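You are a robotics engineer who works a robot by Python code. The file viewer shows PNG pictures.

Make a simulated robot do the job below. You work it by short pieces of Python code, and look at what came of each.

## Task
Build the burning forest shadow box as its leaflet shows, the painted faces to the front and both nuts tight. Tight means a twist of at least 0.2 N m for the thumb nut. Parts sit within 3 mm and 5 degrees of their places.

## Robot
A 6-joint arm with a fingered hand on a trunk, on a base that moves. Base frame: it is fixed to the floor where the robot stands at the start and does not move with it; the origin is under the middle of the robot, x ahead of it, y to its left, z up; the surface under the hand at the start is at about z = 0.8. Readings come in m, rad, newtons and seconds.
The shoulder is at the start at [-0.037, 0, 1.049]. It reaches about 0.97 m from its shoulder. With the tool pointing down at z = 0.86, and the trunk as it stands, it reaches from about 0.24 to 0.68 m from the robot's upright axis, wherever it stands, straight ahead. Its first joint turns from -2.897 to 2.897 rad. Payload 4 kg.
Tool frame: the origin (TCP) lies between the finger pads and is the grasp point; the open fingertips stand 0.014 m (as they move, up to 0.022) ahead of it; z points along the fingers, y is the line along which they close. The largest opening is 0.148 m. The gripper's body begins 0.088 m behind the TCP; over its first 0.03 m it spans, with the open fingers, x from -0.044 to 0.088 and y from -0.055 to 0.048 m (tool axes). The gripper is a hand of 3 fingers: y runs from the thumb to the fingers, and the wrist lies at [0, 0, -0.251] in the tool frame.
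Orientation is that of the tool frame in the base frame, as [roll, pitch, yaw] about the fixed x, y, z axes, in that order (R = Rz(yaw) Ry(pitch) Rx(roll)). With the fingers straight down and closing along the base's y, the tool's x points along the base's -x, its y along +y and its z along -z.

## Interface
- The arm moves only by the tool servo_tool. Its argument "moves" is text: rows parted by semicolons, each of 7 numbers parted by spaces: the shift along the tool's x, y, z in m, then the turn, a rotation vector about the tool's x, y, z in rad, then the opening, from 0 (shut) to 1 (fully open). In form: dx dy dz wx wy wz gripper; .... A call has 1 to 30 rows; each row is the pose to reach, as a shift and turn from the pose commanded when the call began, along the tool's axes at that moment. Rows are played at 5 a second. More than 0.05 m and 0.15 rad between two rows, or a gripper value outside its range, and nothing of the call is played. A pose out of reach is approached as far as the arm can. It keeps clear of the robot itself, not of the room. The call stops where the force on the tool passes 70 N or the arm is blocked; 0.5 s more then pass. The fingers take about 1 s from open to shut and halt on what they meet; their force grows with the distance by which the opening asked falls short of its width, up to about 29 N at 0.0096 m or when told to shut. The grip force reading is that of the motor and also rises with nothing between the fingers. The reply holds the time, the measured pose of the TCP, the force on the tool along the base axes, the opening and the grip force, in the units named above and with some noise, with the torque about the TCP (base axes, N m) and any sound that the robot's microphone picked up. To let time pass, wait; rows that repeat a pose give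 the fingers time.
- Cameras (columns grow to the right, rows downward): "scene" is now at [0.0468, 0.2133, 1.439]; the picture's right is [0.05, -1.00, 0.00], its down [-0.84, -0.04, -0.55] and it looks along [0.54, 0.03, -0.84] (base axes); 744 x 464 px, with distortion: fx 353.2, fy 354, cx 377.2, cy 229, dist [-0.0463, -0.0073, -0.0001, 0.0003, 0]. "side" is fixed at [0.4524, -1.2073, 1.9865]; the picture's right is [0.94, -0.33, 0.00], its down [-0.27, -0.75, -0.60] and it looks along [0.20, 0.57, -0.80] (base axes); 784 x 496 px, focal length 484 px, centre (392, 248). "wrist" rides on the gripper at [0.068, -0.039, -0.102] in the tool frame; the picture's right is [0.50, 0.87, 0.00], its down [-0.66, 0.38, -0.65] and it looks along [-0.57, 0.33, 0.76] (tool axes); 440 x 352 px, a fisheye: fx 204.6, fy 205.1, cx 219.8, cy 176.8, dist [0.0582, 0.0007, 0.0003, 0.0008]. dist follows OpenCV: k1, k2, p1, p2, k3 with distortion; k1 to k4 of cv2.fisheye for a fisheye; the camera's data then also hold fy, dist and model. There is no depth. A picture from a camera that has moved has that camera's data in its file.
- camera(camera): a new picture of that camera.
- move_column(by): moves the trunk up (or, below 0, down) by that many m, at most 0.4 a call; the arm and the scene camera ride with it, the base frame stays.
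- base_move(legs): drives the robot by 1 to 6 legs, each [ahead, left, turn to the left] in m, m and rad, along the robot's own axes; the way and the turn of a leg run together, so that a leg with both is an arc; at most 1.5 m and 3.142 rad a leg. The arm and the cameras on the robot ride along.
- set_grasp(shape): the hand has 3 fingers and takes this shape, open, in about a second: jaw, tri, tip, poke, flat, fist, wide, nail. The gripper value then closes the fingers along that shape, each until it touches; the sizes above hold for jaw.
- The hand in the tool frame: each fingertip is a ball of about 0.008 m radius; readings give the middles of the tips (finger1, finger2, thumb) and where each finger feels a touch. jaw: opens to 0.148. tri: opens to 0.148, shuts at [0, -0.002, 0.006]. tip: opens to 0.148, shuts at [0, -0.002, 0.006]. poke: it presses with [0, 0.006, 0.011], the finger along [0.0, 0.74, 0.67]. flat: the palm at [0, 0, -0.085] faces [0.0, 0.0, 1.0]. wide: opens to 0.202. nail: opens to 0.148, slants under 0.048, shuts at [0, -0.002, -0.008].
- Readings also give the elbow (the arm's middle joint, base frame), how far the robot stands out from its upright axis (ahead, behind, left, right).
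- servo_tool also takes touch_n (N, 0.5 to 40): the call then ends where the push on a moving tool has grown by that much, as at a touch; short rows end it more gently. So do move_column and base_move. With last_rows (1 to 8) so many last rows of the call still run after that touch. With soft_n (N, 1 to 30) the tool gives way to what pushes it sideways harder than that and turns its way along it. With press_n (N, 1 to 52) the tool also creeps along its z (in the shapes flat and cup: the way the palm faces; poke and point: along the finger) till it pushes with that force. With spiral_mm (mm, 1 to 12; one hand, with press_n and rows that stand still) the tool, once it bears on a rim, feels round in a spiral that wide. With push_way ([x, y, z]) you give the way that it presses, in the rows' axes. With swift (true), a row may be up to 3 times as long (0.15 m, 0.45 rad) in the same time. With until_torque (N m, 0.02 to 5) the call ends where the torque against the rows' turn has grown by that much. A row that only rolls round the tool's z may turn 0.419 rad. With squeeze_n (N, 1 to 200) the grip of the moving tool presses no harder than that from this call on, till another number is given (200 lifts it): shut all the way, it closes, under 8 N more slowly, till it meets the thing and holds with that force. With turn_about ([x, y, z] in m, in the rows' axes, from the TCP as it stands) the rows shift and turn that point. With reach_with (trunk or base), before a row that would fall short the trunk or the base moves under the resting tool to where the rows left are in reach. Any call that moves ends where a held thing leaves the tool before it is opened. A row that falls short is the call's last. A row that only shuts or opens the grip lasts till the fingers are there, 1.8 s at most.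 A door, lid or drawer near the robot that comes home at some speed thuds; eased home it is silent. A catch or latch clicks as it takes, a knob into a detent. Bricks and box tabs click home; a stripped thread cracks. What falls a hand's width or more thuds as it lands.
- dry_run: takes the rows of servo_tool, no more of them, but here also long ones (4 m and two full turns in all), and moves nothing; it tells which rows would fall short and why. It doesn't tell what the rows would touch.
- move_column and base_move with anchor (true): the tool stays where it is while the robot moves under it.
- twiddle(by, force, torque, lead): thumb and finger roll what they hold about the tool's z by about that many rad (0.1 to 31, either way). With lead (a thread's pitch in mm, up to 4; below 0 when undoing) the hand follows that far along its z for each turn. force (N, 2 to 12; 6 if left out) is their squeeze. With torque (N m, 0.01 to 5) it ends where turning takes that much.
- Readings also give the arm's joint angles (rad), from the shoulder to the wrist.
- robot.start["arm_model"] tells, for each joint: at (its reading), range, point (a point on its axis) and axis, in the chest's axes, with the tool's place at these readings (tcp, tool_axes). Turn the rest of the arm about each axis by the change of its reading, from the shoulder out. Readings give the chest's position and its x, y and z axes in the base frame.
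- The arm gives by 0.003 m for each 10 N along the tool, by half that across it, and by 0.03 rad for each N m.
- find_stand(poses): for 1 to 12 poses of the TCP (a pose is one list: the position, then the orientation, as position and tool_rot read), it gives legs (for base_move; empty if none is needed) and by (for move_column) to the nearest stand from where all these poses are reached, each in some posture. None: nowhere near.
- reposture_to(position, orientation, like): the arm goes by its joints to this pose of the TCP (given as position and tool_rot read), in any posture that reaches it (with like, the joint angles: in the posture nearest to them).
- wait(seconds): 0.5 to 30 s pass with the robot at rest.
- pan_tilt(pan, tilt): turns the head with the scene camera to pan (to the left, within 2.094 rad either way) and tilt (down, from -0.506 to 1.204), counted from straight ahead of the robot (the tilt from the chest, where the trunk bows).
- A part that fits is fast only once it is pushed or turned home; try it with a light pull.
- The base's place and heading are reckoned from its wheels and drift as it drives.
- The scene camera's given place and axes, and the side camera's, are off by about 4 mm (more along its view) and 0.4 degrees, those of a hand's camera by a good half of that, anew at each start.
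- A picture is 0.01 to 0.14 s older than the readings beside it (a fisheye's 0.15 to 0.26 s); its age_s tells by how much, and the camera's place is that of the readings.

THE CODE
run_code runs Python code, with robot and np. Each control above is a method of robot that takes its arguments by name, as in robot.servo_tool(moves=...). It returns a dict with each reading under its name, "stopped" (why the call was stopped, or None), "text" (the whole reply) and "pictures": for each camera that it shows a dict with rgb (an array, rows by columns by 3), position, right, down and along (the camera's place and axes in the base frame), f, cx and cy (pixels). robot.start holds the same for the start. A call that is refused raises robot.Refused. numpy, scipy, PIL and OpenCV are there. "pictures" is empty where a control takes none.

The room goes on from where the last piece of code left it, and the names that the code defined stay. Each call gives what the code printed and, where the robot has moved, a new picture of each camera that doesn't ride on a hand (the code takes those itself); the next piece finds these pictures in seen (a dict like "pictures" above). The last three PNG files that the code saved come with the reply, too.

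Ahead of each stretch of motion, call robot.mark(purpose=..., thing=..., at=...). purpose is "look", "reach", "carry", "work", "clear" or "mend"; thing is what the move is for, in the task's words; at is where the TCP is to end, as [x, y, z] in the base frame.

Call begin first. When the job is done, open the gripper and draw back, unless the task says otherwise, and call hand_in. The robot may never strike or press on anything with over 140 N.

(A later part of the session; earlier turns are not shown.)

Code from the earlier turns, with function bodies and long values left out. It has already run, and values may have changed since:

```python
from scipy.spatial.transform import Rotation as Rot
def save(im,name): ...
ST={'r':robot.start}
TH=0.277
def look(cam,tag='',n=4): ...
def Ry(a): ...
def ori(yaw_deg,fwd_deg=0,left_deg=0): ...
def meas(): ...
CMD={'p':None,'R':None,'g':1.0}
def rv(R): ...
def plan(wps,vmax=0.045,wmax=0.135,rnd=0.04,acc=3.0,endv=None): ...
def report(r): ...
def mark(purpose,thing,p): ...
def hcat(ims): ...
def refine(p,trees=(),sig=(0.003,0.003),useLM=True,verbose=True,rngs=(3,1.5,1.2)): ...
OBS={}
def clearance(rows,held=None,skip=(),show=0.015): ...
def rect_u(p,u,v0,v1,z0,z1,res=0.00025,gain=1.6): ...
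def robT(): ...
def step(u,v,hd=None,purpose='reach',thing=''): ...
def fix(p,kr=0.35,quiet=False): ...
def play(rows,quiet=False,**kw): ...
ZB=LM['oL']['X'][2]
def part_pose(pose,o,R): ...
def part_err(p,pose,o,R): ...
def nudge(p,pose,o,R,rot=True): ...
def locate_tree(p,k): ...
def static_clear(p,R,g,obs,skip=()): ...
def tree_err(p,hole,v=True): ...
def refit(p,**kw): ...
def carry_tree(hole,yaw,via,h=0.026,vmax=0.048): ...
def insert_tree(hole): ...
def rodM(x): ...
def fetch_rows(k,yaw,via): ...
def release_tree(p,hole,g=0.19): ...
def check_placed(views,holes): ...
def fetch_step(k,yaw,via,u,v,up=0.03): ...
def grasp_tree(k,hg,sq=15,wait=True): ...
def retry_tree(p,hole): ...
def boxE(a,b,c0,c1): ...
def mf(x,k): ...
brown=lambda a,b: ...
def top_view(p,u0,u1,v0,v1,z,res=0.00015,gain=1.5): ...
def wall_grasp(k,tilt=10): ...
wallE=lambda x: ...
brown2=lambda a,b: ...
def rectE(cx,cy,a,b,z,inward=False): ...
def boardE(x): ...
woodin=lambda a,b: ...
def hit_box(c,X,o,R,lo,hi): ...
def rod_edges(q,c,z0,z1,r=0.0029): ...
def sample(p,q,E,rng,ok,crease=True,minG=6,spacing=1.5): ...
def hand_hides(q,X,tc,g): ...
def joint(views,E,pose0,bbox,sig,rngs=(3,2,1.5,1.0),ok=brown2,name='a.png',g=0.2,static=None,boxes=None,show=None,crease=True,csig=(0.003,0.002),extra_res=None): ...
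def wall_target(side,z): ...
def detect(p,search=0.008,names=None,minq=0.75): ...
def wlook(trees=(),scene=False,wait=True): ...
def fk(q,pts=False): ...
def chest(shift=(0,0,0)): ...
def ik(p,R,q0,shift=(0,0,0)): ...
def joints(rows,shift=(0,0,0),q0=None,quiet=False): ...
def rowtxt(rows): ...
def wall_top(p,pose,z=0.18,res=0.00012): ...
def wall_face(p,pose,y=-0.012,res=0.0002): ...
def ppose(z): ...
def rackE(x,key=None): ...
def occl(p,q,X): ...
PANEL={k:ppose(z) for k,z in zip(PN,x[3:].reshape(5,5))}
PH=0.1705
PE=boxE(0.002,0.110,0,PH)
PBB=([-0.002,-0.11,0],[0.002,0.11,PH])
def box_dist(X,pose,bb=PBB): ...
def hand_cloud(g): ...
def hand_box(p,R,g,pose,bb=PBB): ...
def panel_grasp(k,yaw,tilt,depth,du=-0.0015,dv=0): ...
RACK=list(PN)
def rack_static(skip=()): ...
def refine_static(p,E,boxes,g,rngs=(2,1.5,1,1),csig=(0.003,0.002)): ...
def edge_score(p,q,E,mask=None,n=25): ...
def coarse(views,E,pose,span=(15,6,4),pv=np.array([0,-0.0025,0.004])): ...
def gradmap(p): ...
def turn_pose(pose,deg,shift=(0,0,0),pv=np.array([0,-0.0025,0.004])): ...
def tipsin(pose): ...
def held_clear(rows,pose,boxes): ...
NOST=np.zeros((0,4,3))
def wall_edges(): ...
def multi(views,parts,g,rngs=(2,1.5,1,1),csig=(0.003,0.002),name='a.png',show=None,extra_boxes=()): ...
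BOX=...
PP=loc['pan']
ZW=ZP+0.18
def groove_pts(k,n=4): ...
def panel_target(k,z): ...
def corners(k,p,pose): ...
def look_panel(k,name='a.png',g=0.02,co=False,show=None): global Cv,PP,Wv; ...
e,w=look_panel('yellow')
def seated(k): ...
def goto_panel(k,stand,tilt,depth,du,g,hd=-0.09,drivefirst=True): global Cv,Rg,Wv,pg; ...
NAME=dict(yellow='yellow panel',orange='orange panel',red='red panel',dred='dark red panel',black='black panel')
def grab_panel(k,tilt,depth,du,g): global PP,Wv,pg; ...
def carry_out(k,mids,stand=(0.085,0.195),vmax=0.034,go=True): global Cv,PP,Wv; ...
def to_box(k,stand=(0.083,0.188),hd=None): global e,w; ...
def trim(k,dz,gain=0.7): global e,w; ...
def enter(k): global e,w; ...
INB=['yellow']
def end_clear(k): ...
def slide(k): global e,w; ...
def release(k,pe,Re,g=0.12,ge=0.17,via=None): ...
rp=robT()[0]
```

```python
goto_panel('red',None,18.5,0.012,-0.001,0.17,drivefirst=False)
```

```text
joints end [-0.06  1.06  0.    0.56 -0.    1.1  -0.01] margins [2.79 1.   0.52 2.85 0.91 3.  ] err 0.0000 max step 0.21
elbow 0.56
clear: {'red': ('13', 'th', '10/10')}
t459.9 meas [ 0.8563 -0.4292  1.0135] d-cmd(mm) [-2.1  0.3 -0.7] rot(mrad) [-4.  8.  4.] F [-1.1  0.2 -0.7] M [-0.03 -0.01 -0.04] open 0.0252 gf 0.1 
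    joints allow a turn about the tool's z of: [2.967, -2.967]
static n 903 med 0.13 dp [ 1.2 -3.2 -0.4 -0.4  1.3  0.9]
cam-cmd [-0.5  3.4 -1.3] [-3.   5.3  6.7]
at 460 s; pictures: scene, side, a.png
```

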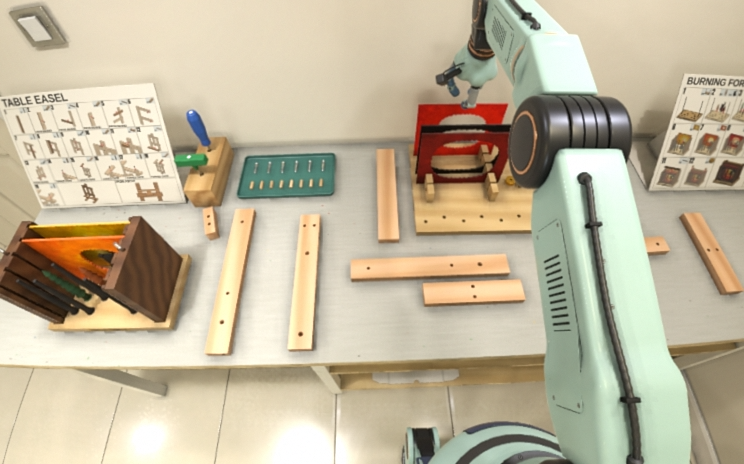

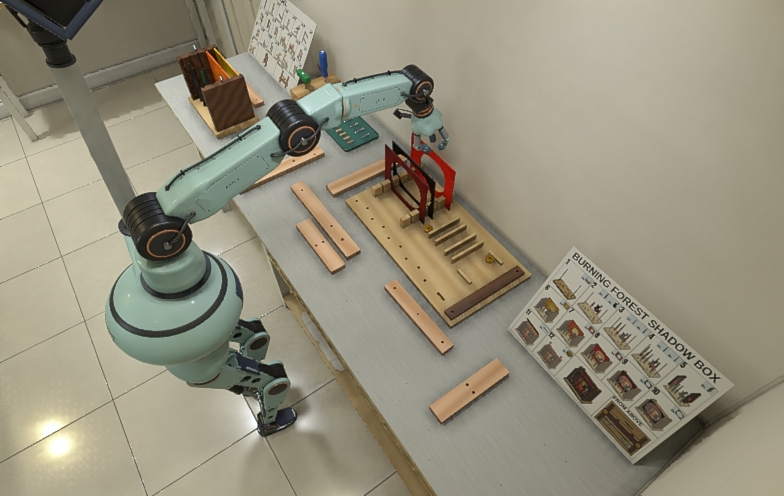

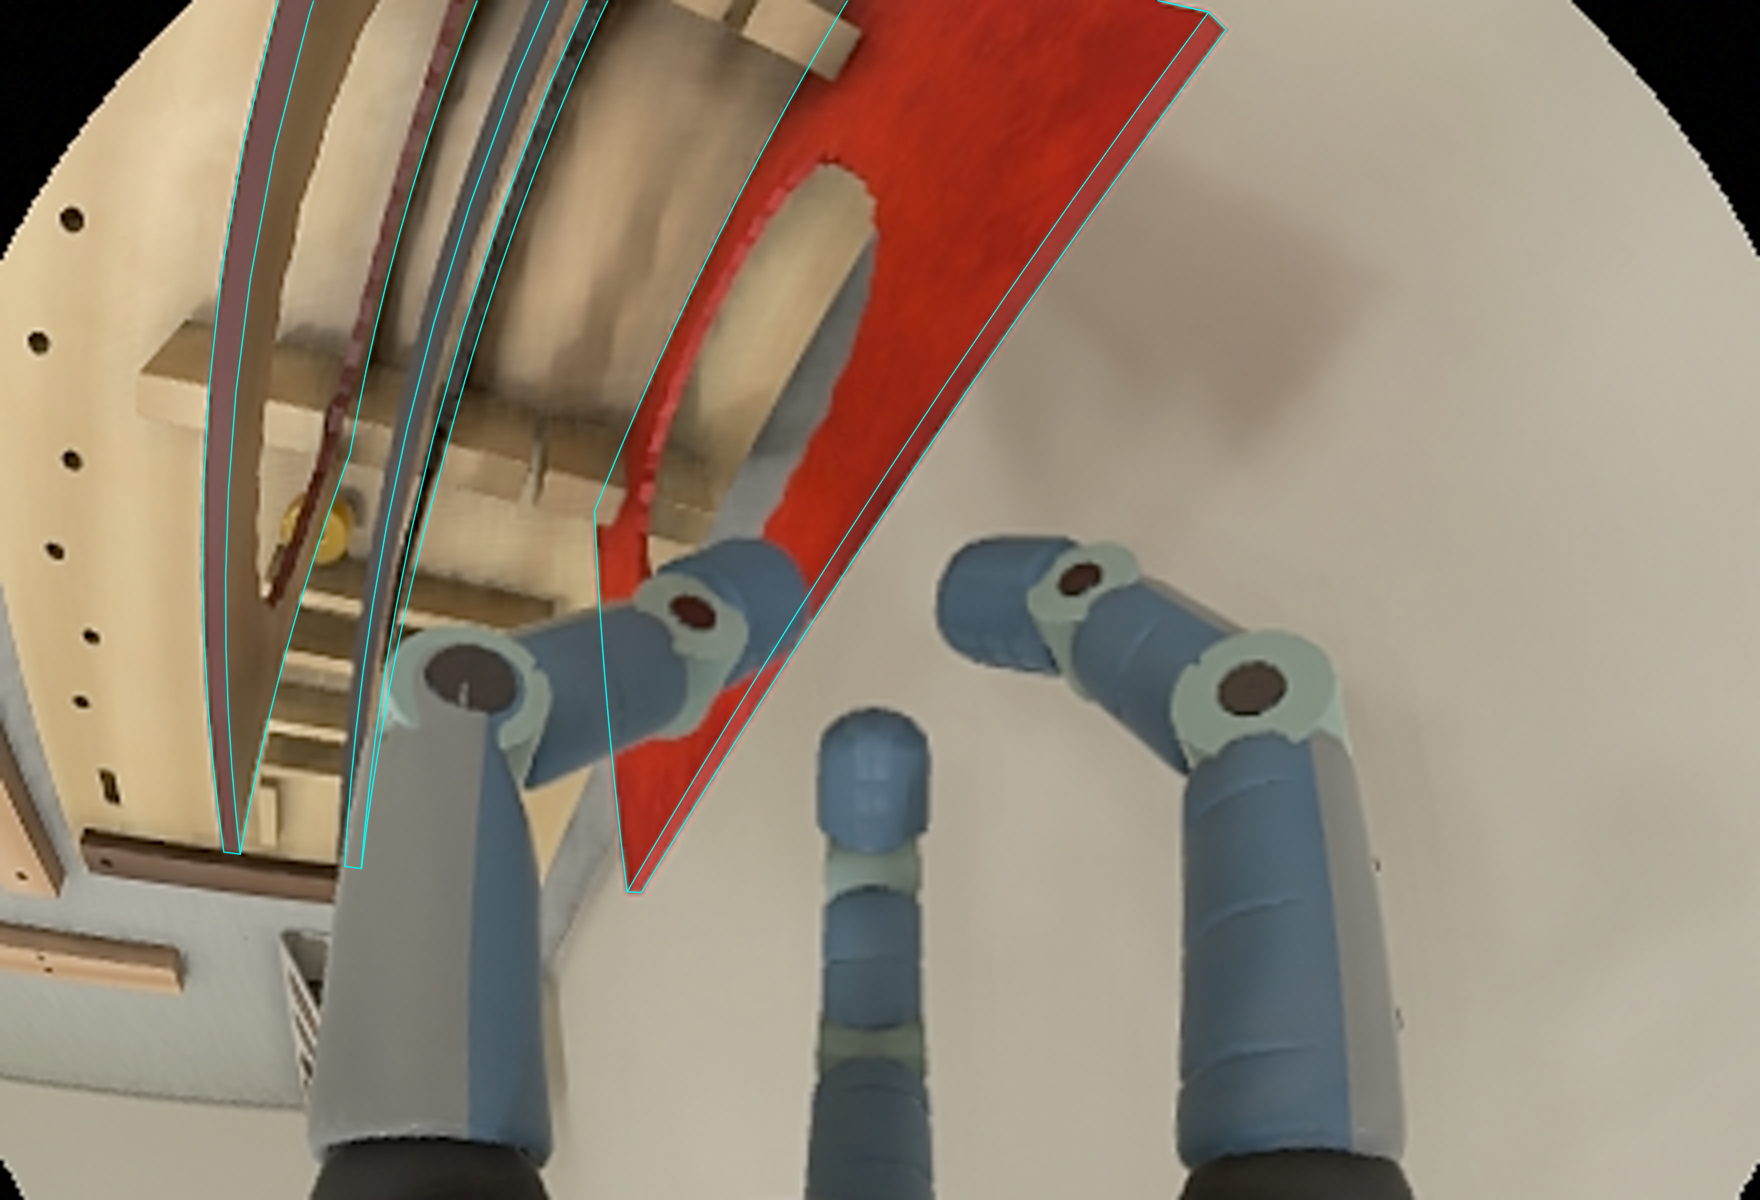

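```python
grab_panel('red',18.5,0.013,-0.0005,0.17)
```

```text
t463.0 meas [ 0.8578 -0.4313  0.9815] d-cmd(mm) [-1.2 -1.8  0.3] rot(mrad) [ 4.  2. -2.] F [ 0.  -0.6  0.2] M [ 0.01  0.05 -0.02] open 0.0044 gf 15.9 
    touch: [-, [-0.0026, 0.0004, 0.0054], [0.0002, -0.0073, 0.0076]]
    joints allow a turn about the tool's z of: [2.967, -2.967]
t463.5 meas [ 0.8577 -0.4313  0.9814] d-cmd(mm) [-1.3 -1.8  0.2] rot(mrad) [4. 4. 0.] F [-1.   0.3  0. ] M [-0.    0.09  0.02] open 0.0052 gf 15.6 
    mean force: [-0.63, 0.17, 0.24]
    touch: [-, -, [-0.0001, -0.0068, 0.0063]]
static n 817 med 0.20 dp [-0.4 -1.8  1.2  1.2  3.4  2.7]
coarse [ 0.4  0.  -0.3 -0.5  2.2  0. ] score 706 from 426
joint [('wp', 471, 0.1)] in-hand change [-0.2 -0.5 -1.5] [-0.29  0.43 -0.25] sd [0.88 1.23 1.38]
part - target mm [-0.23 -3.93 -0.68] deg [0.06 0.12 0.13]
tips in panel frame [[5.4, 9.8, -10.5], [6.8, -0.2, -10.9], [-9.6, 5.0, -16.0]]
[[0.0052, 0.0033, 0.0043], [-0.0048, 0.0045, 0.0051], [0.0003, -0.0126, 0.0044]]
at 463 s; pictures: scene, side, a.png
```

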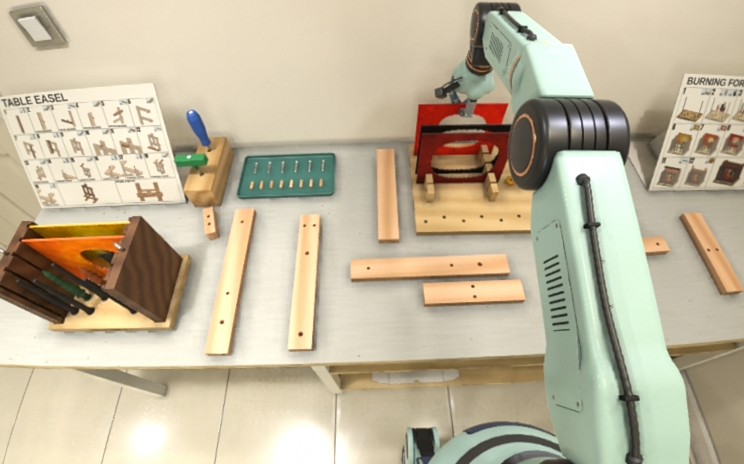

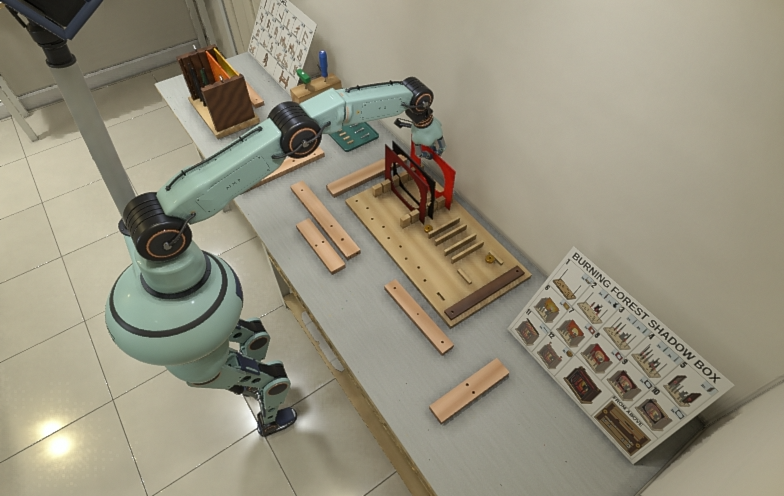

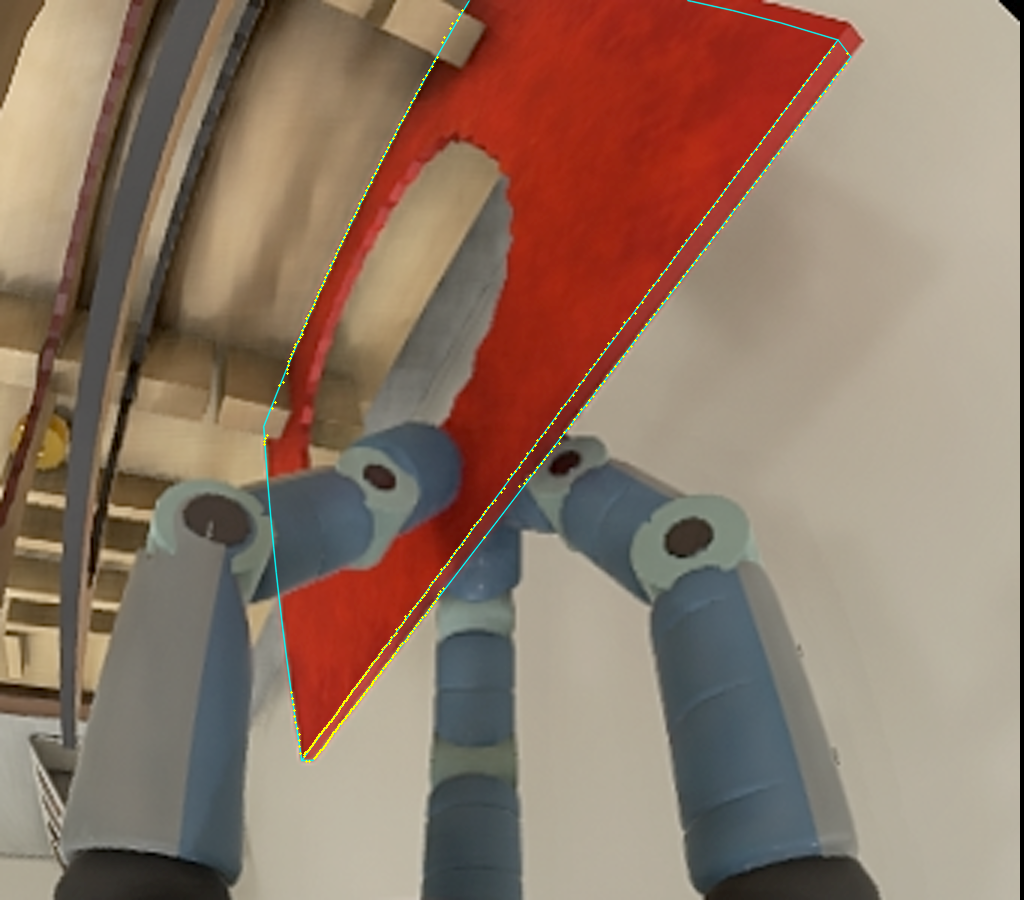

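```python
PP_un=turn_pose(PP,[0,0,0],(0.0035*1000,0,0)); 
PP=(np.array([-0.002,0.001,0.163]),np.array([[0,0.9998,0.0],[0.9998,0,-0.02],[-0.02,0,-0.9998]])); PP=(PP[0],Rot.from_matrix(PP[1]).as_matrix())
mids=lambda p0,R0:[(p0+[0,0,0.056],R0,0),(p0+[-0.035,0,0.085],R0,0),(p0+[-0.075,0.015,0.195],R0,0),(np.array([0.68,-0.37,1.215]),Ry(0.1)@R0,0)]
Wv['dp']=np.array([0.0012,-0.002,-0.0004,-0.0004,0.0013,0.0009])
RACK.remove('red'); OBS.pop('red'); fix(Wv,kr=0.3)
def carry_plan(k,mids,stand=(0.085,0.195),vmax=0.03,rnd=0.012,acc=7):
    rp=robT()[0]; pT,RT_=part_pose(PP,*panel_target(k,1.048)); pe=pT-(np.r_[stand,0]-rp); W=mids(CMD['p'].copy(),CMD['R'].copy())
    rows=plan(W+[(pe,RT_,0)],vmax=vmax,rnd=rnd,acc=acc)
    ok,Qs=joints(rows); print('elbow',Qs[:,3].round(2)); print(np.array([p for p,R,g in rows[:10]]).round(3).T)
    held_clear(rows,PP,{j:(PANEL[j],PBB) for j in RACK}); return rows,ok
rows,ok=carry_plan('red',mids,rnd=0.015)
held_clear(rows,PP_un,{j:(PANEL[j],PBB) for j in RACK})
```

```text
cam-cmd [-0.9  2.  -1.2] [4.4 0.9 1.7] tcp [ 0.858  -0.4276  0.9799]
joints end [-0.54  0.08  0.    1.65 -0.05  1.33  0.46] margins [2.32 0.99 0.52 2.8  0.67 2.54] err 0.0000 max step 0.17
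elbow [0.63 0.61 0.59 0.55 0.62 0.8  0.87 0.89 0.9  0.9  0.95 1.04 1.12 1.19 1.26 1.32 1.38 1.44 1.49 1.54 1.57 1.6  1.62 1.64 1.65 1.65]
[[ 0.858  0.858  0.858  0.858  0.85   0.831  0.817  0.807  0.797  0.787]
 [-0.428 -0.428 -0.428 -0.428 -0.428 -0.428 -0.425 -0.422 -0.418 -0.414]
 [ 0.985  0.994  1.007  1.024  1.042  1.059  1.082  1.109  1.136  1.163]]
dred [93, 94, 96, 102, 100, 88, 83, 82, 82, 82, 70, 55, 53, 65, 82, 101, 123, 147, 173, 199, 223, 243, 260, 272, 281, 285]
black [64, 65, 68, 74, 73, 60, 55, 55, 55, 54, 48, 45, 57, 79, 103, 125, 149, 174, 201, 227, 251, 272, 288, 301, 310, 314]
dred [97, 97, 97, 97, 88, 69, 54, 44, 34, 27, 29, 42, 68, 96, 123, 148, 174, 201, 228, 255, 279, 298, 314, 326, 334, 338]
black [63, 63, 63, 63, 56, 37, 23, 13, 4, 11, 34, 61, 91, 121, 149, 175, 202, 229, 256, 283, 307, 326, 342, 353, 361, 366]
at 463 s; pictures: none, as the robot has not moved
```

```python
mids=lambda p0,R0:[(p0+[0,0,0.058],R0,0),(p0+[-0.033,0,0.088],R0,0),(p0+[-0.068,0.015,0.195],Ry(-0.01)@R0,0),(np.array([0.68,-0.37,1.218]),Ry(0.1)@R0,0)]
rows,ok=carry_plan('red',mids,rnd=0.015)
def carry_go(k,rows):
    global PP,Wv,Cv
    mark('carry',NAME[k],rows[-1][0]); r=play(rows)
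    Wv,Cv=wlook(scene=True); report(ST['r'])
    PP=coarse([Wv,Cv],PE,PP,span=(10,5,4)); PP=coarse([Wv,Cv],PE,PP,span=(3,2,2))
    PP=joint([Wv,Cv],PE,PP,PBB,np.array([0.002]*3+[0.02]*3),rngs=(1.5,1,1),g=0.02,static=NOST,boxes=[],show=[((60,0,400,300),3),((270,60,500,330),3)])
    tipsin(PP); print(PP); part_err(Wv,PP,*panel_target(k,1.045))
if ok: carry_go('red',rows)
```

```text
joints end [-0.54  0.08  0.    1.65 -0.05  1.33  0.46] margins [2.32 0.99 0.51 2.8  0.67 2.54] err 0.0000 max step 0.17
elbow [0.63 0.61 0.59 0.55 0.6  0.77 0.85 0.86 0.87 0.87 0.94 1.03 1.11 1.18 1.25 1.31 1.38 1.43 1.49 1.53 1.57 1.6  1.62 1.64 1.65 1.65]
[[ 0.858  0.858  0.858  0.858  0.851  0.833  0.819  0.81   0.802  0.792]
 [-0.428 -0.428 -0.428 -0.428 -0.428 -0.428 -0.425 -0.421 -0.418 -0.414]
 [ 0.985  0.994  1.007  1.025  1.043  1.061  1.085  1.112  1.14   1.167]]
dred [93, 94, 96, 102, 102, 91, 86, 87, 88, 89, 74, 58, 56, 67, 84, 102, 123, 147, 173, 199, 223, 243, 259, 272, 281, 285]
black [64, 65, 68, 74, 74, 63, 58, 60, 61, 62, 51, 47, 59, 80, 103, 125, 149, 174, 200, 227, 251, 272, 288, 301, 310, 314]
t469.1 meas [ 0.4743 -0.2352  1.2133] d-cmd(mm) [-0.9 -4.6  2.3] rot(mrad) [-2. -1.  1.] F [-0.1 -0.7 -0.8] M [ 0.01 -0.   -0.01] open 0.0055 gf 15.5 
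    touch: [-, -, [0.0001, -0.0069, 0.0047]]
    joints allow a turn about the tool's z of: [2.443, -3.316]
t469.6 meas [ 0.4742 -0.2337  1.2126] d-cmd(mm) [-1.1 -3.1  1.6] rot(mrad) [-2. -1.  1.] F [ 0.6 -0.4 -1. ] M [-0.05  0.01 -0.02] open 0.0055 gf 15.7 
    mean force: [-0.04, 0.27, -0.94]
    touch: [-, -, [0.0007, -0.007, 0.0051]]
coarse [ 3.1  0.4 -0.8  1.  -1.6 -2. ] score 1732 from 1387
coarse [-0.1  0.2 -0.6  0.  -0.6 -1. ] score 1744 from 1732
joint [('wp', 509, 0.13), ('sp', 326, 0.19)] in-hand change [-0.   0.9  1.7] [-0.37  0.18 -0.31] sd [0.38 0.27 0.48]
tips in panel frame [[6.7, 6.7, -13.7], [6.4, -2.9, -13.5], [-8.9, 1.3, -13.3]]
(array([-0.0043, -0.0077,  0.1617]), array([[-0.0044,  0.9998,  0.0204],
       [ 0.9997,  0.0039,  0.0258],
       [ 0.0257,  0.0205, -0.9995]]))
part - target mm [  -0.54 -610.13    5.31] deg [-1.27  2.7  -0.14]
at 470 s; pictures: scene, side, a.png
```

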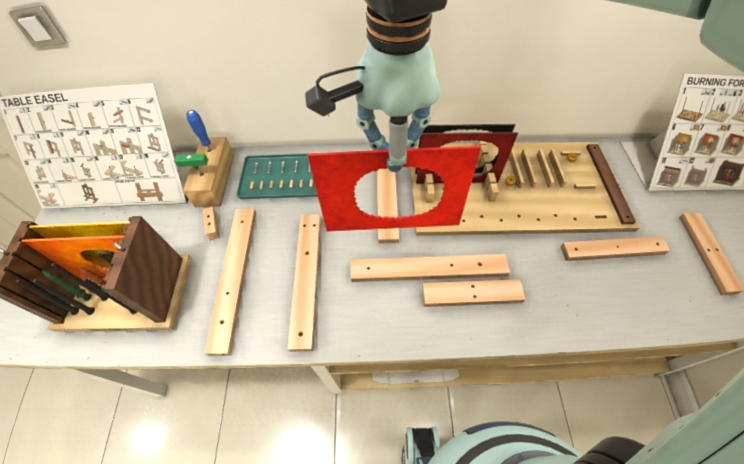

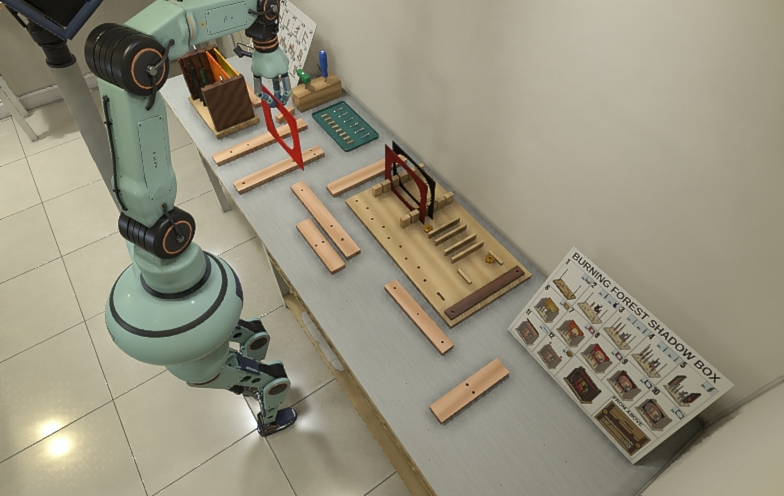

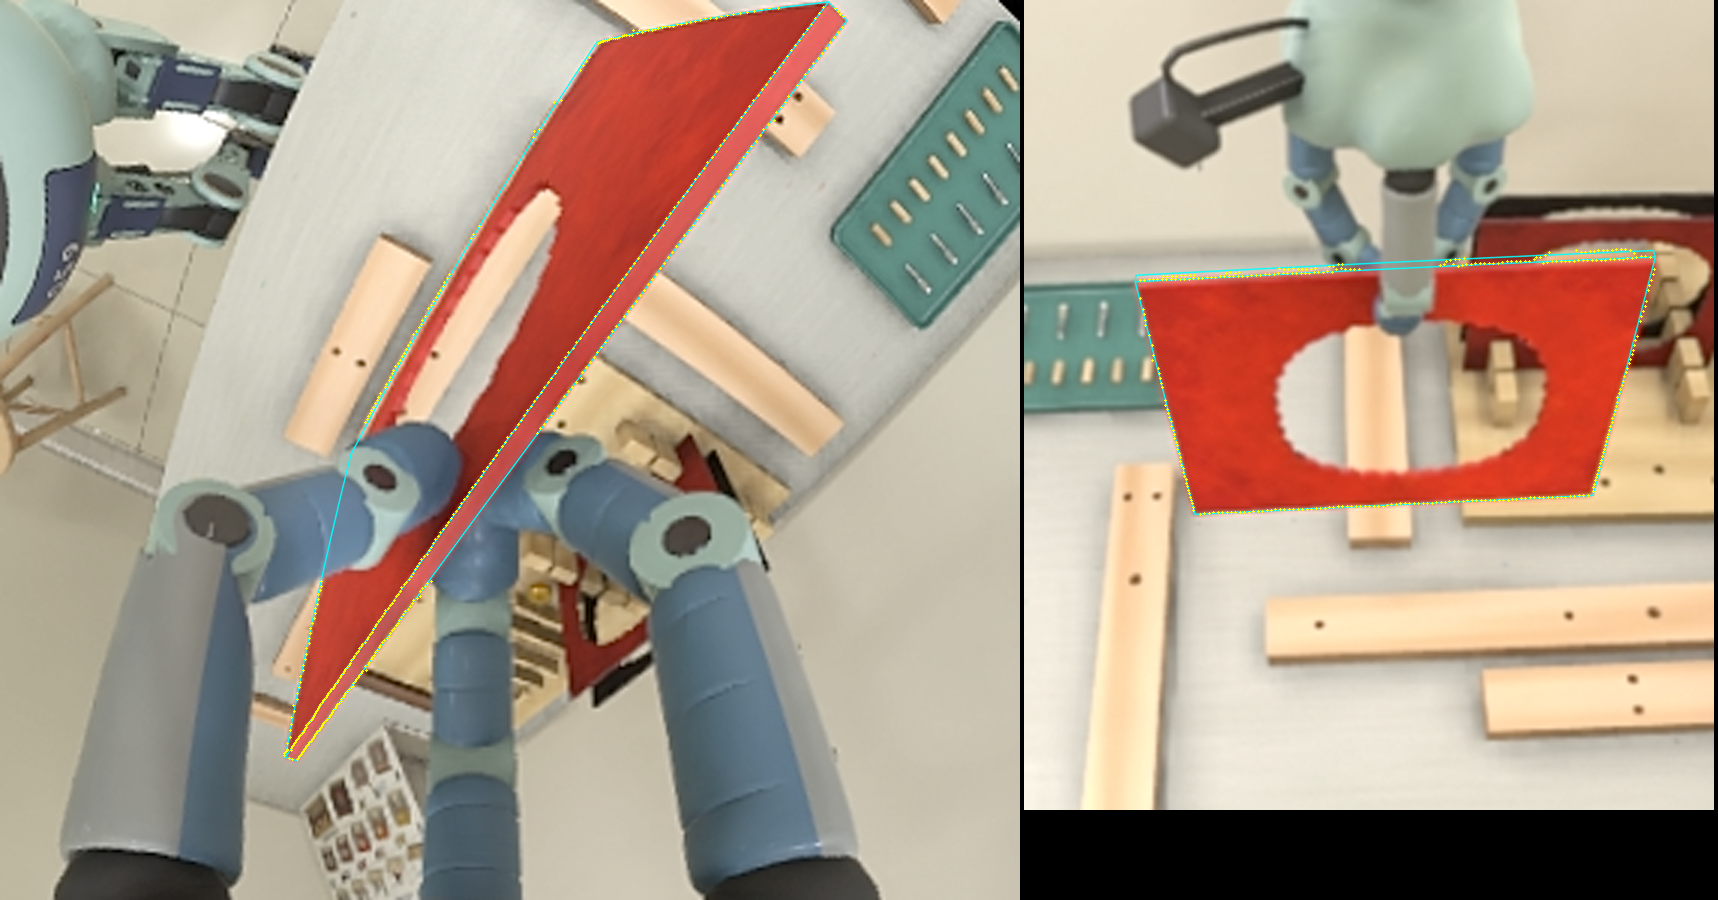

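```python
def to_box(k,stand=(0.083,0.186),hd=None):
    global e,w
    step(stand[0],stand[1],None if hd is None else TH+hd,'carry',NAME[k])
    e,w=look_panel(k,name=None,co=True)
    if abs(e[1])>0.04 or abs(e[0])>0.04: return
    fix(Wv,kr=1.0,quiet=True)
    pn,Rn=nudge(Wv,PP,*panel_target(k,ZW+0.005)); pm,_=nudge(Wv,PP,*panel_target(k,ZW+0.035))
    mark('carry',NAME[k],pn)
    rows=plan([(pm,Rn,0),(pn,Rn,0)],vmax=0.014,rnd=0.006,acc=2)
    r=play(rows)
    e,w=look_panel(k)
to_box('red')
```

```text
drive [-0.058  0.595] 0.0 stopped None [0.0434, 0.2115, 0.106] clock 475.4
stand 15 [-0.0037 -0.0136  0.0924] n 19 med 0.17 max 0.25 robot uv [0.0743 0.188 ] hd -0.0786
t475.9 meas [0.4614 0.3701 1.2133] d-cmd(mm) [ 4.2 -0.5  2.3] rot(mrad) [-2. -0. -1.] F [ 0.4 -0.7 -1.1] M [0.   0.04 0.01] open 0.0055 gf 16.4 
    mean force: [-0.04, 0.11, -0.78]
    touch: [-, -, [-0.0003, -0.0066, 0.0054]]
coarse [ 0.1  0.3 -0.6 -0.5  0.   0. ] score 1696 from 1693
multi w:board 71 0.10 w:wL 31 0.22 w:wR 70 0.12 w:rods 1 0.37 w:pan 554 0.10 s:board 102 0.33 s:wL 122 0.10 s:wR 106 0.08 s:rods 12 0.67 s:pan 317 0.22
    wL [ 0.1 -0.4 -0.1] [-0.   -0.    0.07]
    wR [ 0.2 -0.  -0.1] [ 0.   -0.    0.02]
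    yellow [ 0. -0. -0.] [ 0. -0. -0.]
    orange [0. 0. 0.] [-0. -0.  0.]
    pan [ 0.1 -0.1 -0.5] [-0.7   0.98 -0.45]
span 221.4 corner-groove  L [-13.1  -6.3  47.5]  R [-12.7  -4.8  51. ]
cam-cmd [ 5.5  1.8 -1. ] [-1.6 -1.1 -0.5]
part - target mm [-12.85  -5.7   49.23] deg [-0.91  1.95  0.09]
t477.7 meas [0.4699 0.3738 1.1674] d-cmd(mm) [-0.1 -1.8  1.4] rot(mrad) [-4.  4.  1.] F [-0.3  0.5 -0.1] M [ 0.03 -0.01  0.  ] open 0.0055 gf 16.2 
    touch: [-, -, [0.0008, -0.0073, 0.0045]]
    joints allow a turn about the tool's z of: [2.443, -3.316]
multi w:board 76 0.10 w:wL 24 0.22 w:wR 60 0.11 w:rods 4 0.52 w:pan 546 0.10 s:board 103 0.29 s:wL 116 0.11 s:wR 107 0.10 s:rods 13 0.63 s:pan 289 0.16
    wL [ 0.  -0.5  0. ] [-0.   -0.    0.09]
    wR [ 0.2 -0.  -0.1] [ 0.   -0.   -0.04]
    yellow [-0. -0. -0.] [-0. -0. -0.]
    orange [ 0.  0. -0.] [-0. -0.  0.]
    pan [0.  0.  0.1] [-0.12 -0.05 -0.04]
span 221.5 corner-groove  L [ 0.5 -0.9  2.8]  R [0.9 0.6 3.9]
cam-cmd [ 0.9  0.6 -1.6] [-3.5  3.7  1.4]
part - target mm [ 0.71 -0.13  3.37] deg [-0.25  0.09  0.09]
at 478 s; pictures: scene, side, a.png
```

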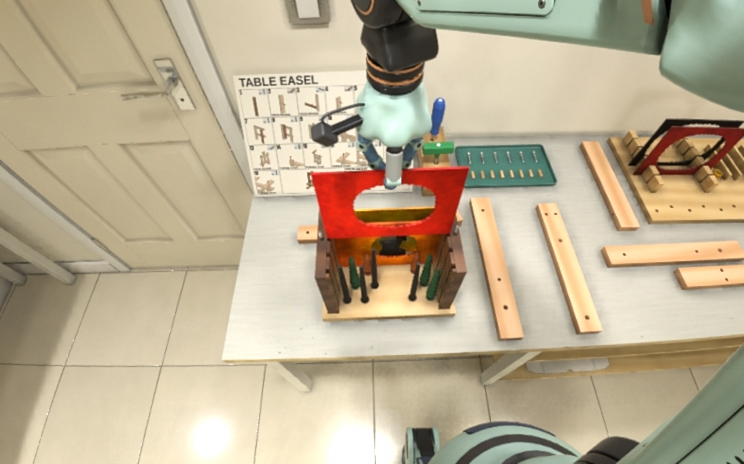

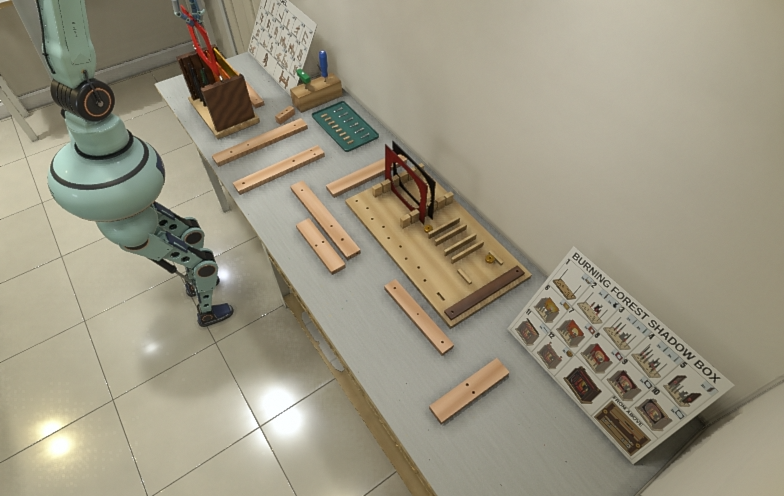

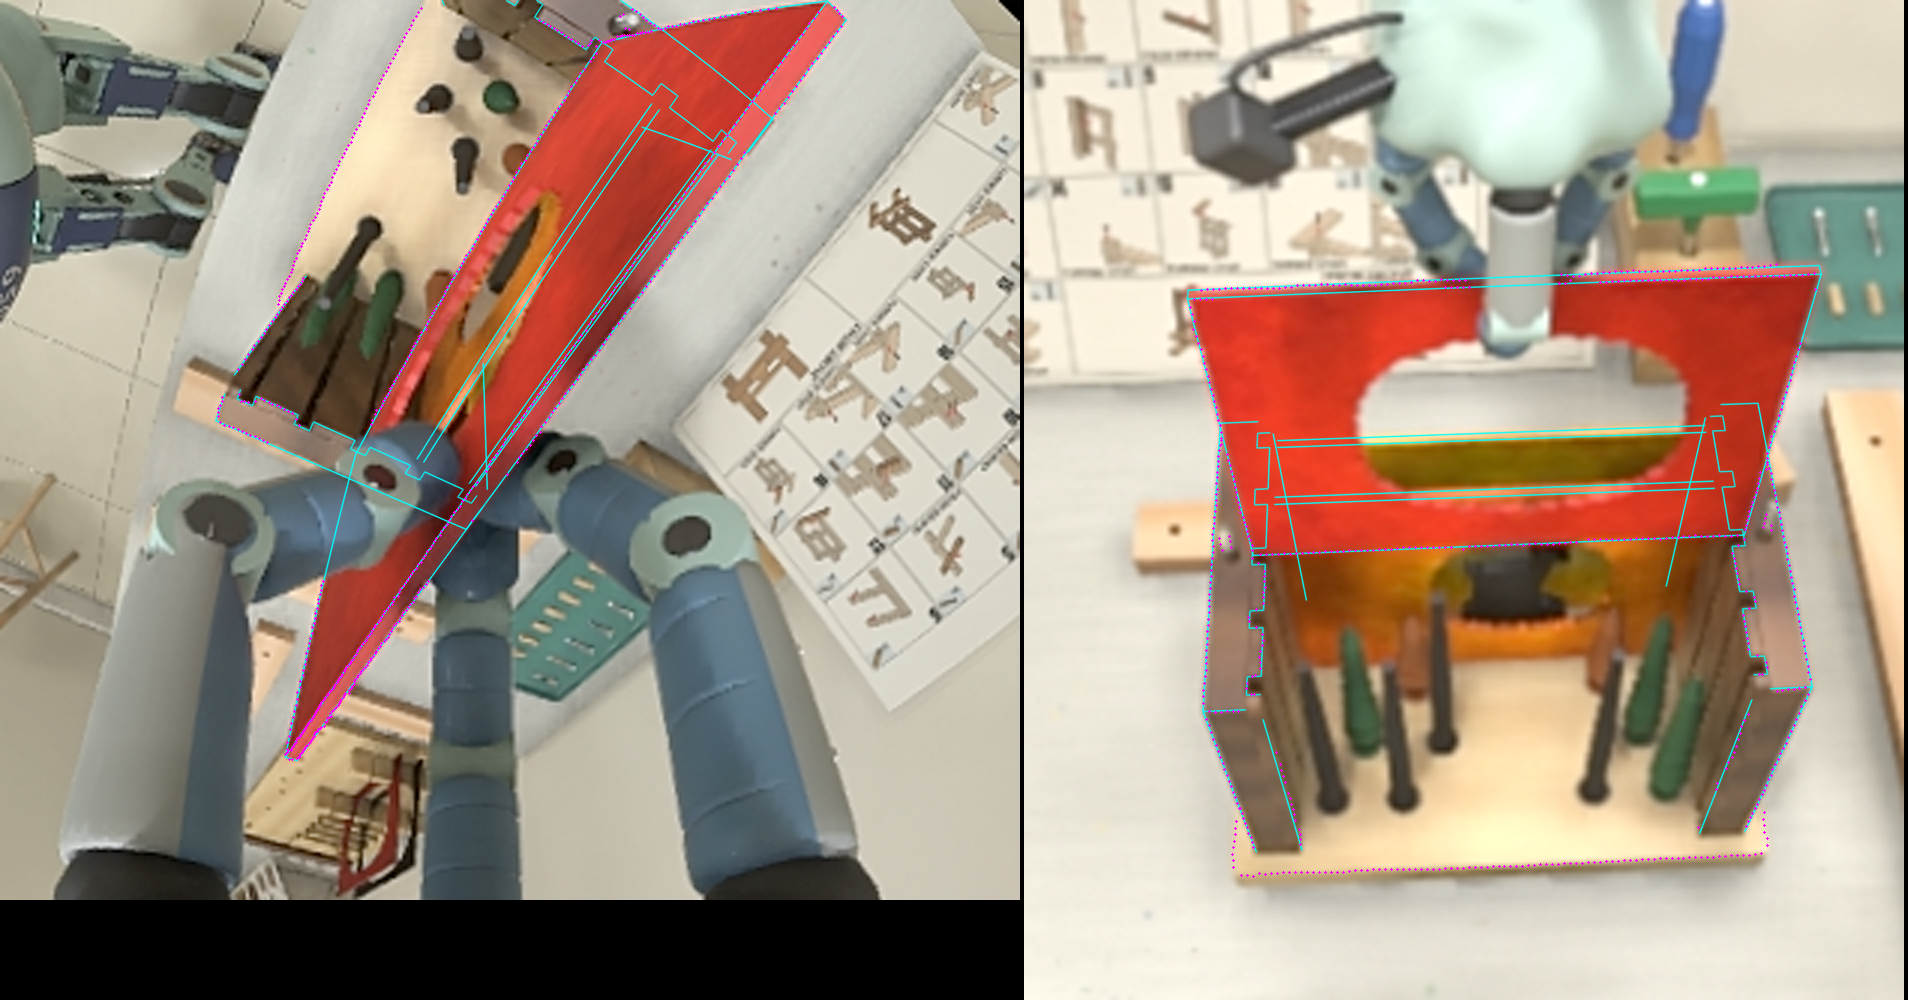

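```python
enter('red'); end_clear('red')
if e[2]<-0.006 and abs(w[0])<0.012 and abs(e[1])<0.0012 and abs(e[0])<0.0015: slide('red')
```

```text
t479.4 meas [0.4687 0.3735 1.1562] d-cmd(mm) [-1.  -2.2  2.5] rot(mrad) [-4.  6.  1.] F [ 0.6  0.  -0.1] M [0.02 0.04 0.01] open 0.0055 gf 16.2 
    touch: [-, -, [-0.0004, -0.0069, 0.0053]]
    joints allow a turn about the tool's z of: [2.443, -3.316]
multi w:board 77 0.14 w:wL 32 0.16 w:wR 57 0.07 w:rods 4 0.24 w:pan 545 0.11 s:board 103 0.28 s:wL 115 0.10 s:wR 106 0.11 s:rods 13 0.68 s:pan 289 0.21
    wL [ 0.4 -0.4 -0.1] [-0.   -0.    0.04]
    wR [ 0.2 -0.  -0.1] [ 0.   -0.   -0.03]
    yellow [-0.  0. -0.] [ 0. -0.  0.]
    orange [ 0. -0. -0.] [-0. -0. -0.]
    pan [-0.2 -0.1 -0.2] [-0.08  0.08 -0.04]
span 221.5 corner-groove  L [-1.1 -1.2 -7.1]  R [-0.2  0.2 -6.4]
cam-cmd [-0.6  0.1  0.4] [-3.5  2.2  3.6]
part - target mm [-0.66 -0.51 -6.78] deg [-0.17 -0.08  0.25]
t479.9 meas [0.4688 0.3734 1.1564] d-cmd(mm) [-0.9 -2.2  2.7] rot(mrad) [-4.  4.  1.] F [-0.2 -0.3 -0.7] M [ 0.   -0.02  0.  ] open 0.0055 gf 15.4 
    mean force: [-0.08, 0.11, -0.76]
    touch: [-, -, [0.0001, -0.0067, 0.0052]]
0.03 [(np.float64(2.9), 'f21'), (np.float64(-3.6), 'th2')] (np.float64(0.014966918697790517), 'kM', 'th')
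0.11 [(np.float64(0.4), 'f21'), (np.float64(1.9), 'f12')] (np.float64(0.014601494366234587), 'kM', 'th')
0.14 [(np.float64(-0.4), 'f21'), (np.float64(3.0), 'f12')] (np.float64(0.014466212531982322), 'kM', 'th')
t487.4 meas [0.4699 0.3746 0.9874] d-cmd(mm) [-0.5 -1.   3.4] rot(mrad) [-2.  4. -4.] F [-0.6 -0.4  2.5] M [-0.02  0.04 -0.01] open 0.0051 gf 15.4 
    touch: [-, -, [0.0004, -0.0073, 0.0061]]
    joints allow a turn about the tool's z of: [2.443, -3.491]
descent [   1.1    1.2 -169. ] 0.16822379622921402
multi w:board 108 0.16 w:wL 40 0.17 w:wR 93 0.15 w:rods 10 0.21 w:yellow 185 0.17 w:orange 192 0.08 w:pan 429 0.10 s:board 103 0.25 s:wL 134 0.11 s:wR 142 0.11 s:rods 11 0.40 s:yellow 21 0.20 s:orange 31 0.27 s:pan 144 0.21
    wL [ 0.3 -0.4  0.2] [-0.   -0.    0.14]
    wR [0.5 0.2 0.2] [-0.    0.   -0.02]
    yellow [-0.2 -0.  -0.2] [-0.   -0.    0.08]
    orange [0.2 0.  0.1] [ 0.    0.   -0.02]
    pan [ 0.  -0.2 -1.3] [-0.45 -0.22 -0.21]
span 221.5 corner-groove  L [   1.3   -1.9 -175.5]  R [   0.8   -0.4 -175.3]
cam-cmd [-0.1 -1.   0.2] [ 0.6  4.4 -2.8]
part - target mm [   1.11   -1.17 -175.38] deg [-0.03 -0.36 -0.13]
t487.9 meas [0.4698 0.3747 0.9874] d-cmd(mm) [-0.6 -1.   3.4] rot(mrad) [-2.  4. -4.] F [-0.1 -0.5  2.5] M [ 0.01  0.02 -0.05] open 0.0051 gf 15.9 
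    mean force: [0.44, -0.15, 1.75]
    touch: [-, -, [0.0, -0.0075, 0.0055]]
above board -0.38130172359085446
tips in panel frame [[7.1, 7.2, -15.8], [6.7, -2.4, -15.6], [-8.6, 2.0, -15.0]]
at 488 s; pictures: scene, side, a.png
```

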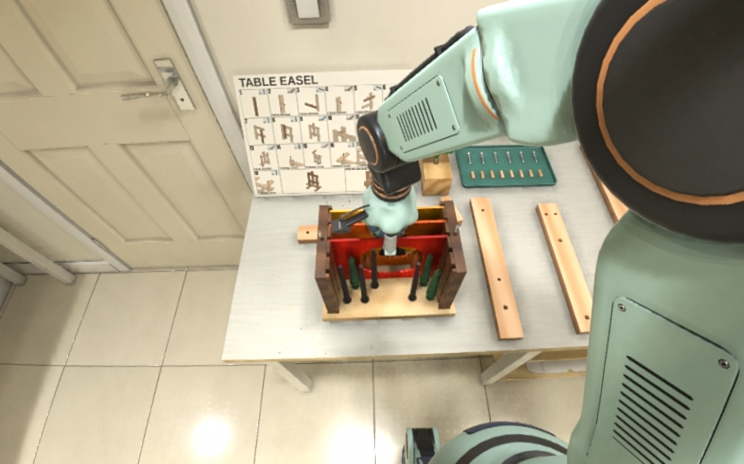

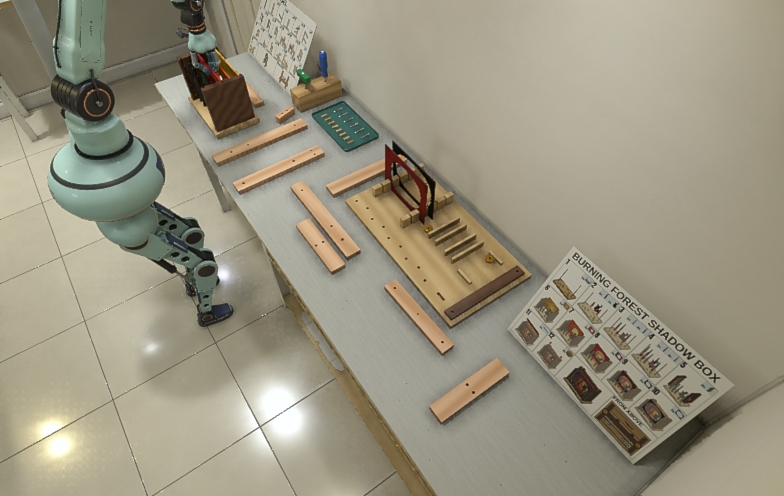

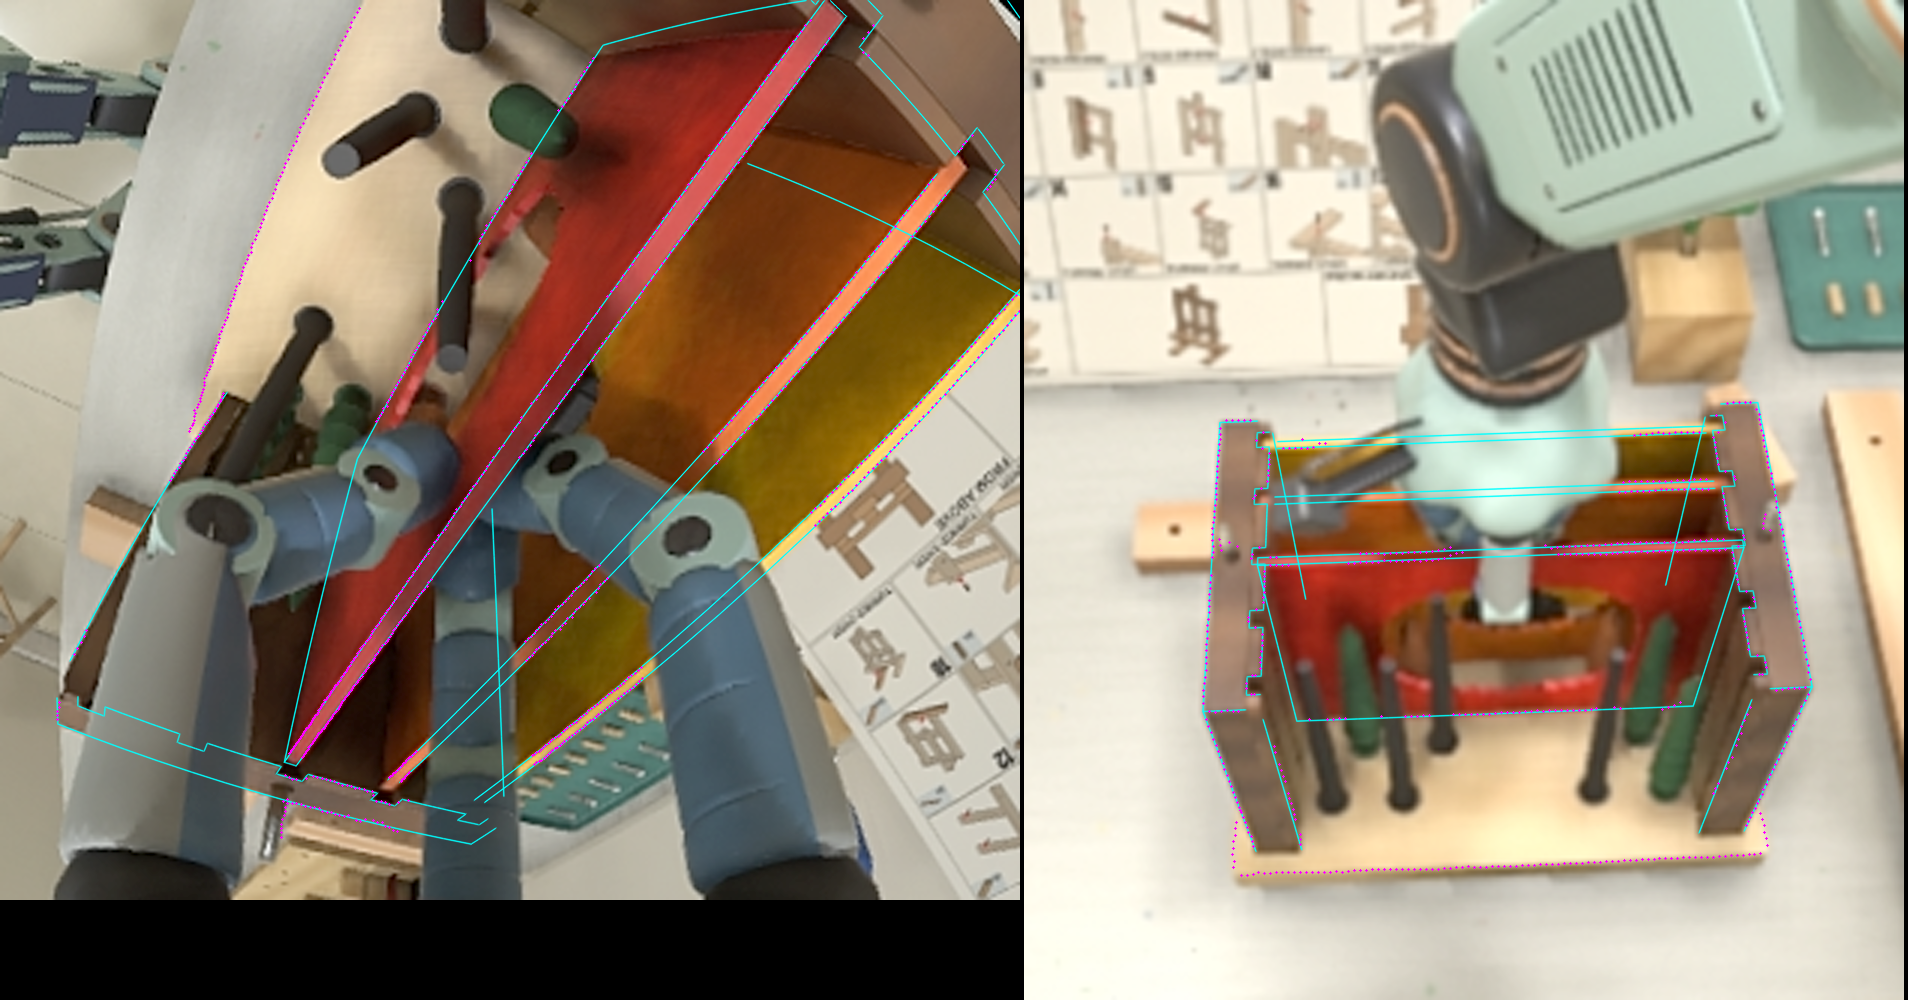

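```python
rp=robT()[0]
if release('red',np.array([0.56,rp[1]-0.09,1.11]),ori(-90,3)):
    step(0.089,-0.335,TH-0.07,'reach',NAME['dred']); c=look('scene'); detect(c,0.005); refine(c,verbose=False); Wv=wlook(wait=False)
    RSIG=np.array([0.0007,0.002,0.0003,0.001,0.02,0.005])
    PANEL['black']=ppose([0.7880,-0.4290,-0.0125,-0.018,0])
    loc,wor=multi([Wv,c],{j:dict(E=PE,pose=PANEL[j],sig=RSIG,bb=([-0.001,-0.11,0],[0.001,0.11,0.017])) for j in RACK},0.17,rngs=(1.5,1,1),show=[((0,0,440,300),3),((410,100,560,210),5)])
    for j in RACK: print(j,loc[j][0],loc[j][0]+loc[j][1]@[0,0,PH],rv(loc[j][1]))
    save(rect_u(c,0.783,-0.30,-0.56,0.93,1.0,res=0.0002),'c.png')
```

```text
clear: {'kM': ('15', 'th', '1/13'), 'in_orange': ('-0', 'f2', '1/13'), 'in_red': ('1', 'f2', '1/13')}
joints end [ 0.12  0.27  0.    1.67  0.03  1.04 -0.21] margins [2.36 1.65 0.56 2.8  0.96 2.54] err 0.0000 max step 0.09
t491.0 meas [0.5598 0.0949 1.1144] d-cmd(mm) [-0.2 -3.1  4.4] rot(mrad) [ 1. -1.  2.] F [ 0.7 -0.3 -0.8] M [-0.01 -0.01  0.01] open 0.0255 gf 0.0 
    joints allow a turn about the tool's z of: [3.142, -2.793]
multi s:board 102 0.22 s:wL 140 0.10 s:wR 144 0.12 s:rods 11 0.48 s:yellow 73 0.14 s:orange 145 0.36 s:red 149 0.40
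    wL [ 0.3 -0.7  0.1] [-0.   -0.    0.07]
    wR [0.2 0.2 0. ] [ 0.   -0.   -0.08]
    yellow [-0.4 -0.  -0.1] [-0.01 -0.    0.1 ]
    orange [-0. -0.  0.] [-0.   -0.    0.01]
    red [-0.1 -0.  -0. ] [ 0.   -0.   -0.01]
drive [ 0.054 -0.52 ] 0.009 stopped None [0.1515, -0.2992, 0.109] clock 496.4
stand 16 [-0.0014 -0.0205  0.0963] n 26 med 0.15 max 0.40 robot uv [ 0.0882 -0.3411] hd -0.0717
t497.0 meas [ 0.5723 -0.4363  1.114 ] d-cmd(mm) [-2.3 -8.5  4. ] rot(mrad) [ 1. -2. -4.] F [-0.2 -0.3  0.4] M [-0.02  0.01  0.  ] open 0.0255 gf 0.1 
    mean force: [0.16, 0.33, -0.12]
multi w:dred 187 0.08 w:black 106 0.10 s:dred 234 0.23 s:black 174 0.17
    dred [0.3 0.9 0.1] [-0.02  0.23 -0.32]
    black [-0.2 -0.3  0.1] [-0.01  0.    0.07]
dred [ 0.7532 -0.4284  0.817 ] [ 0.7568 -0.4284  0.9875] [-0.0001  0.0211 -0.0185]
black [ 0.7878 -0.4293  0.8169] [ 0.7847 -0.4293  0.9874] [-0.0002 -0.0179 -0.0113]
at 497 s; pictures: scene, side, b.png, c.png
```

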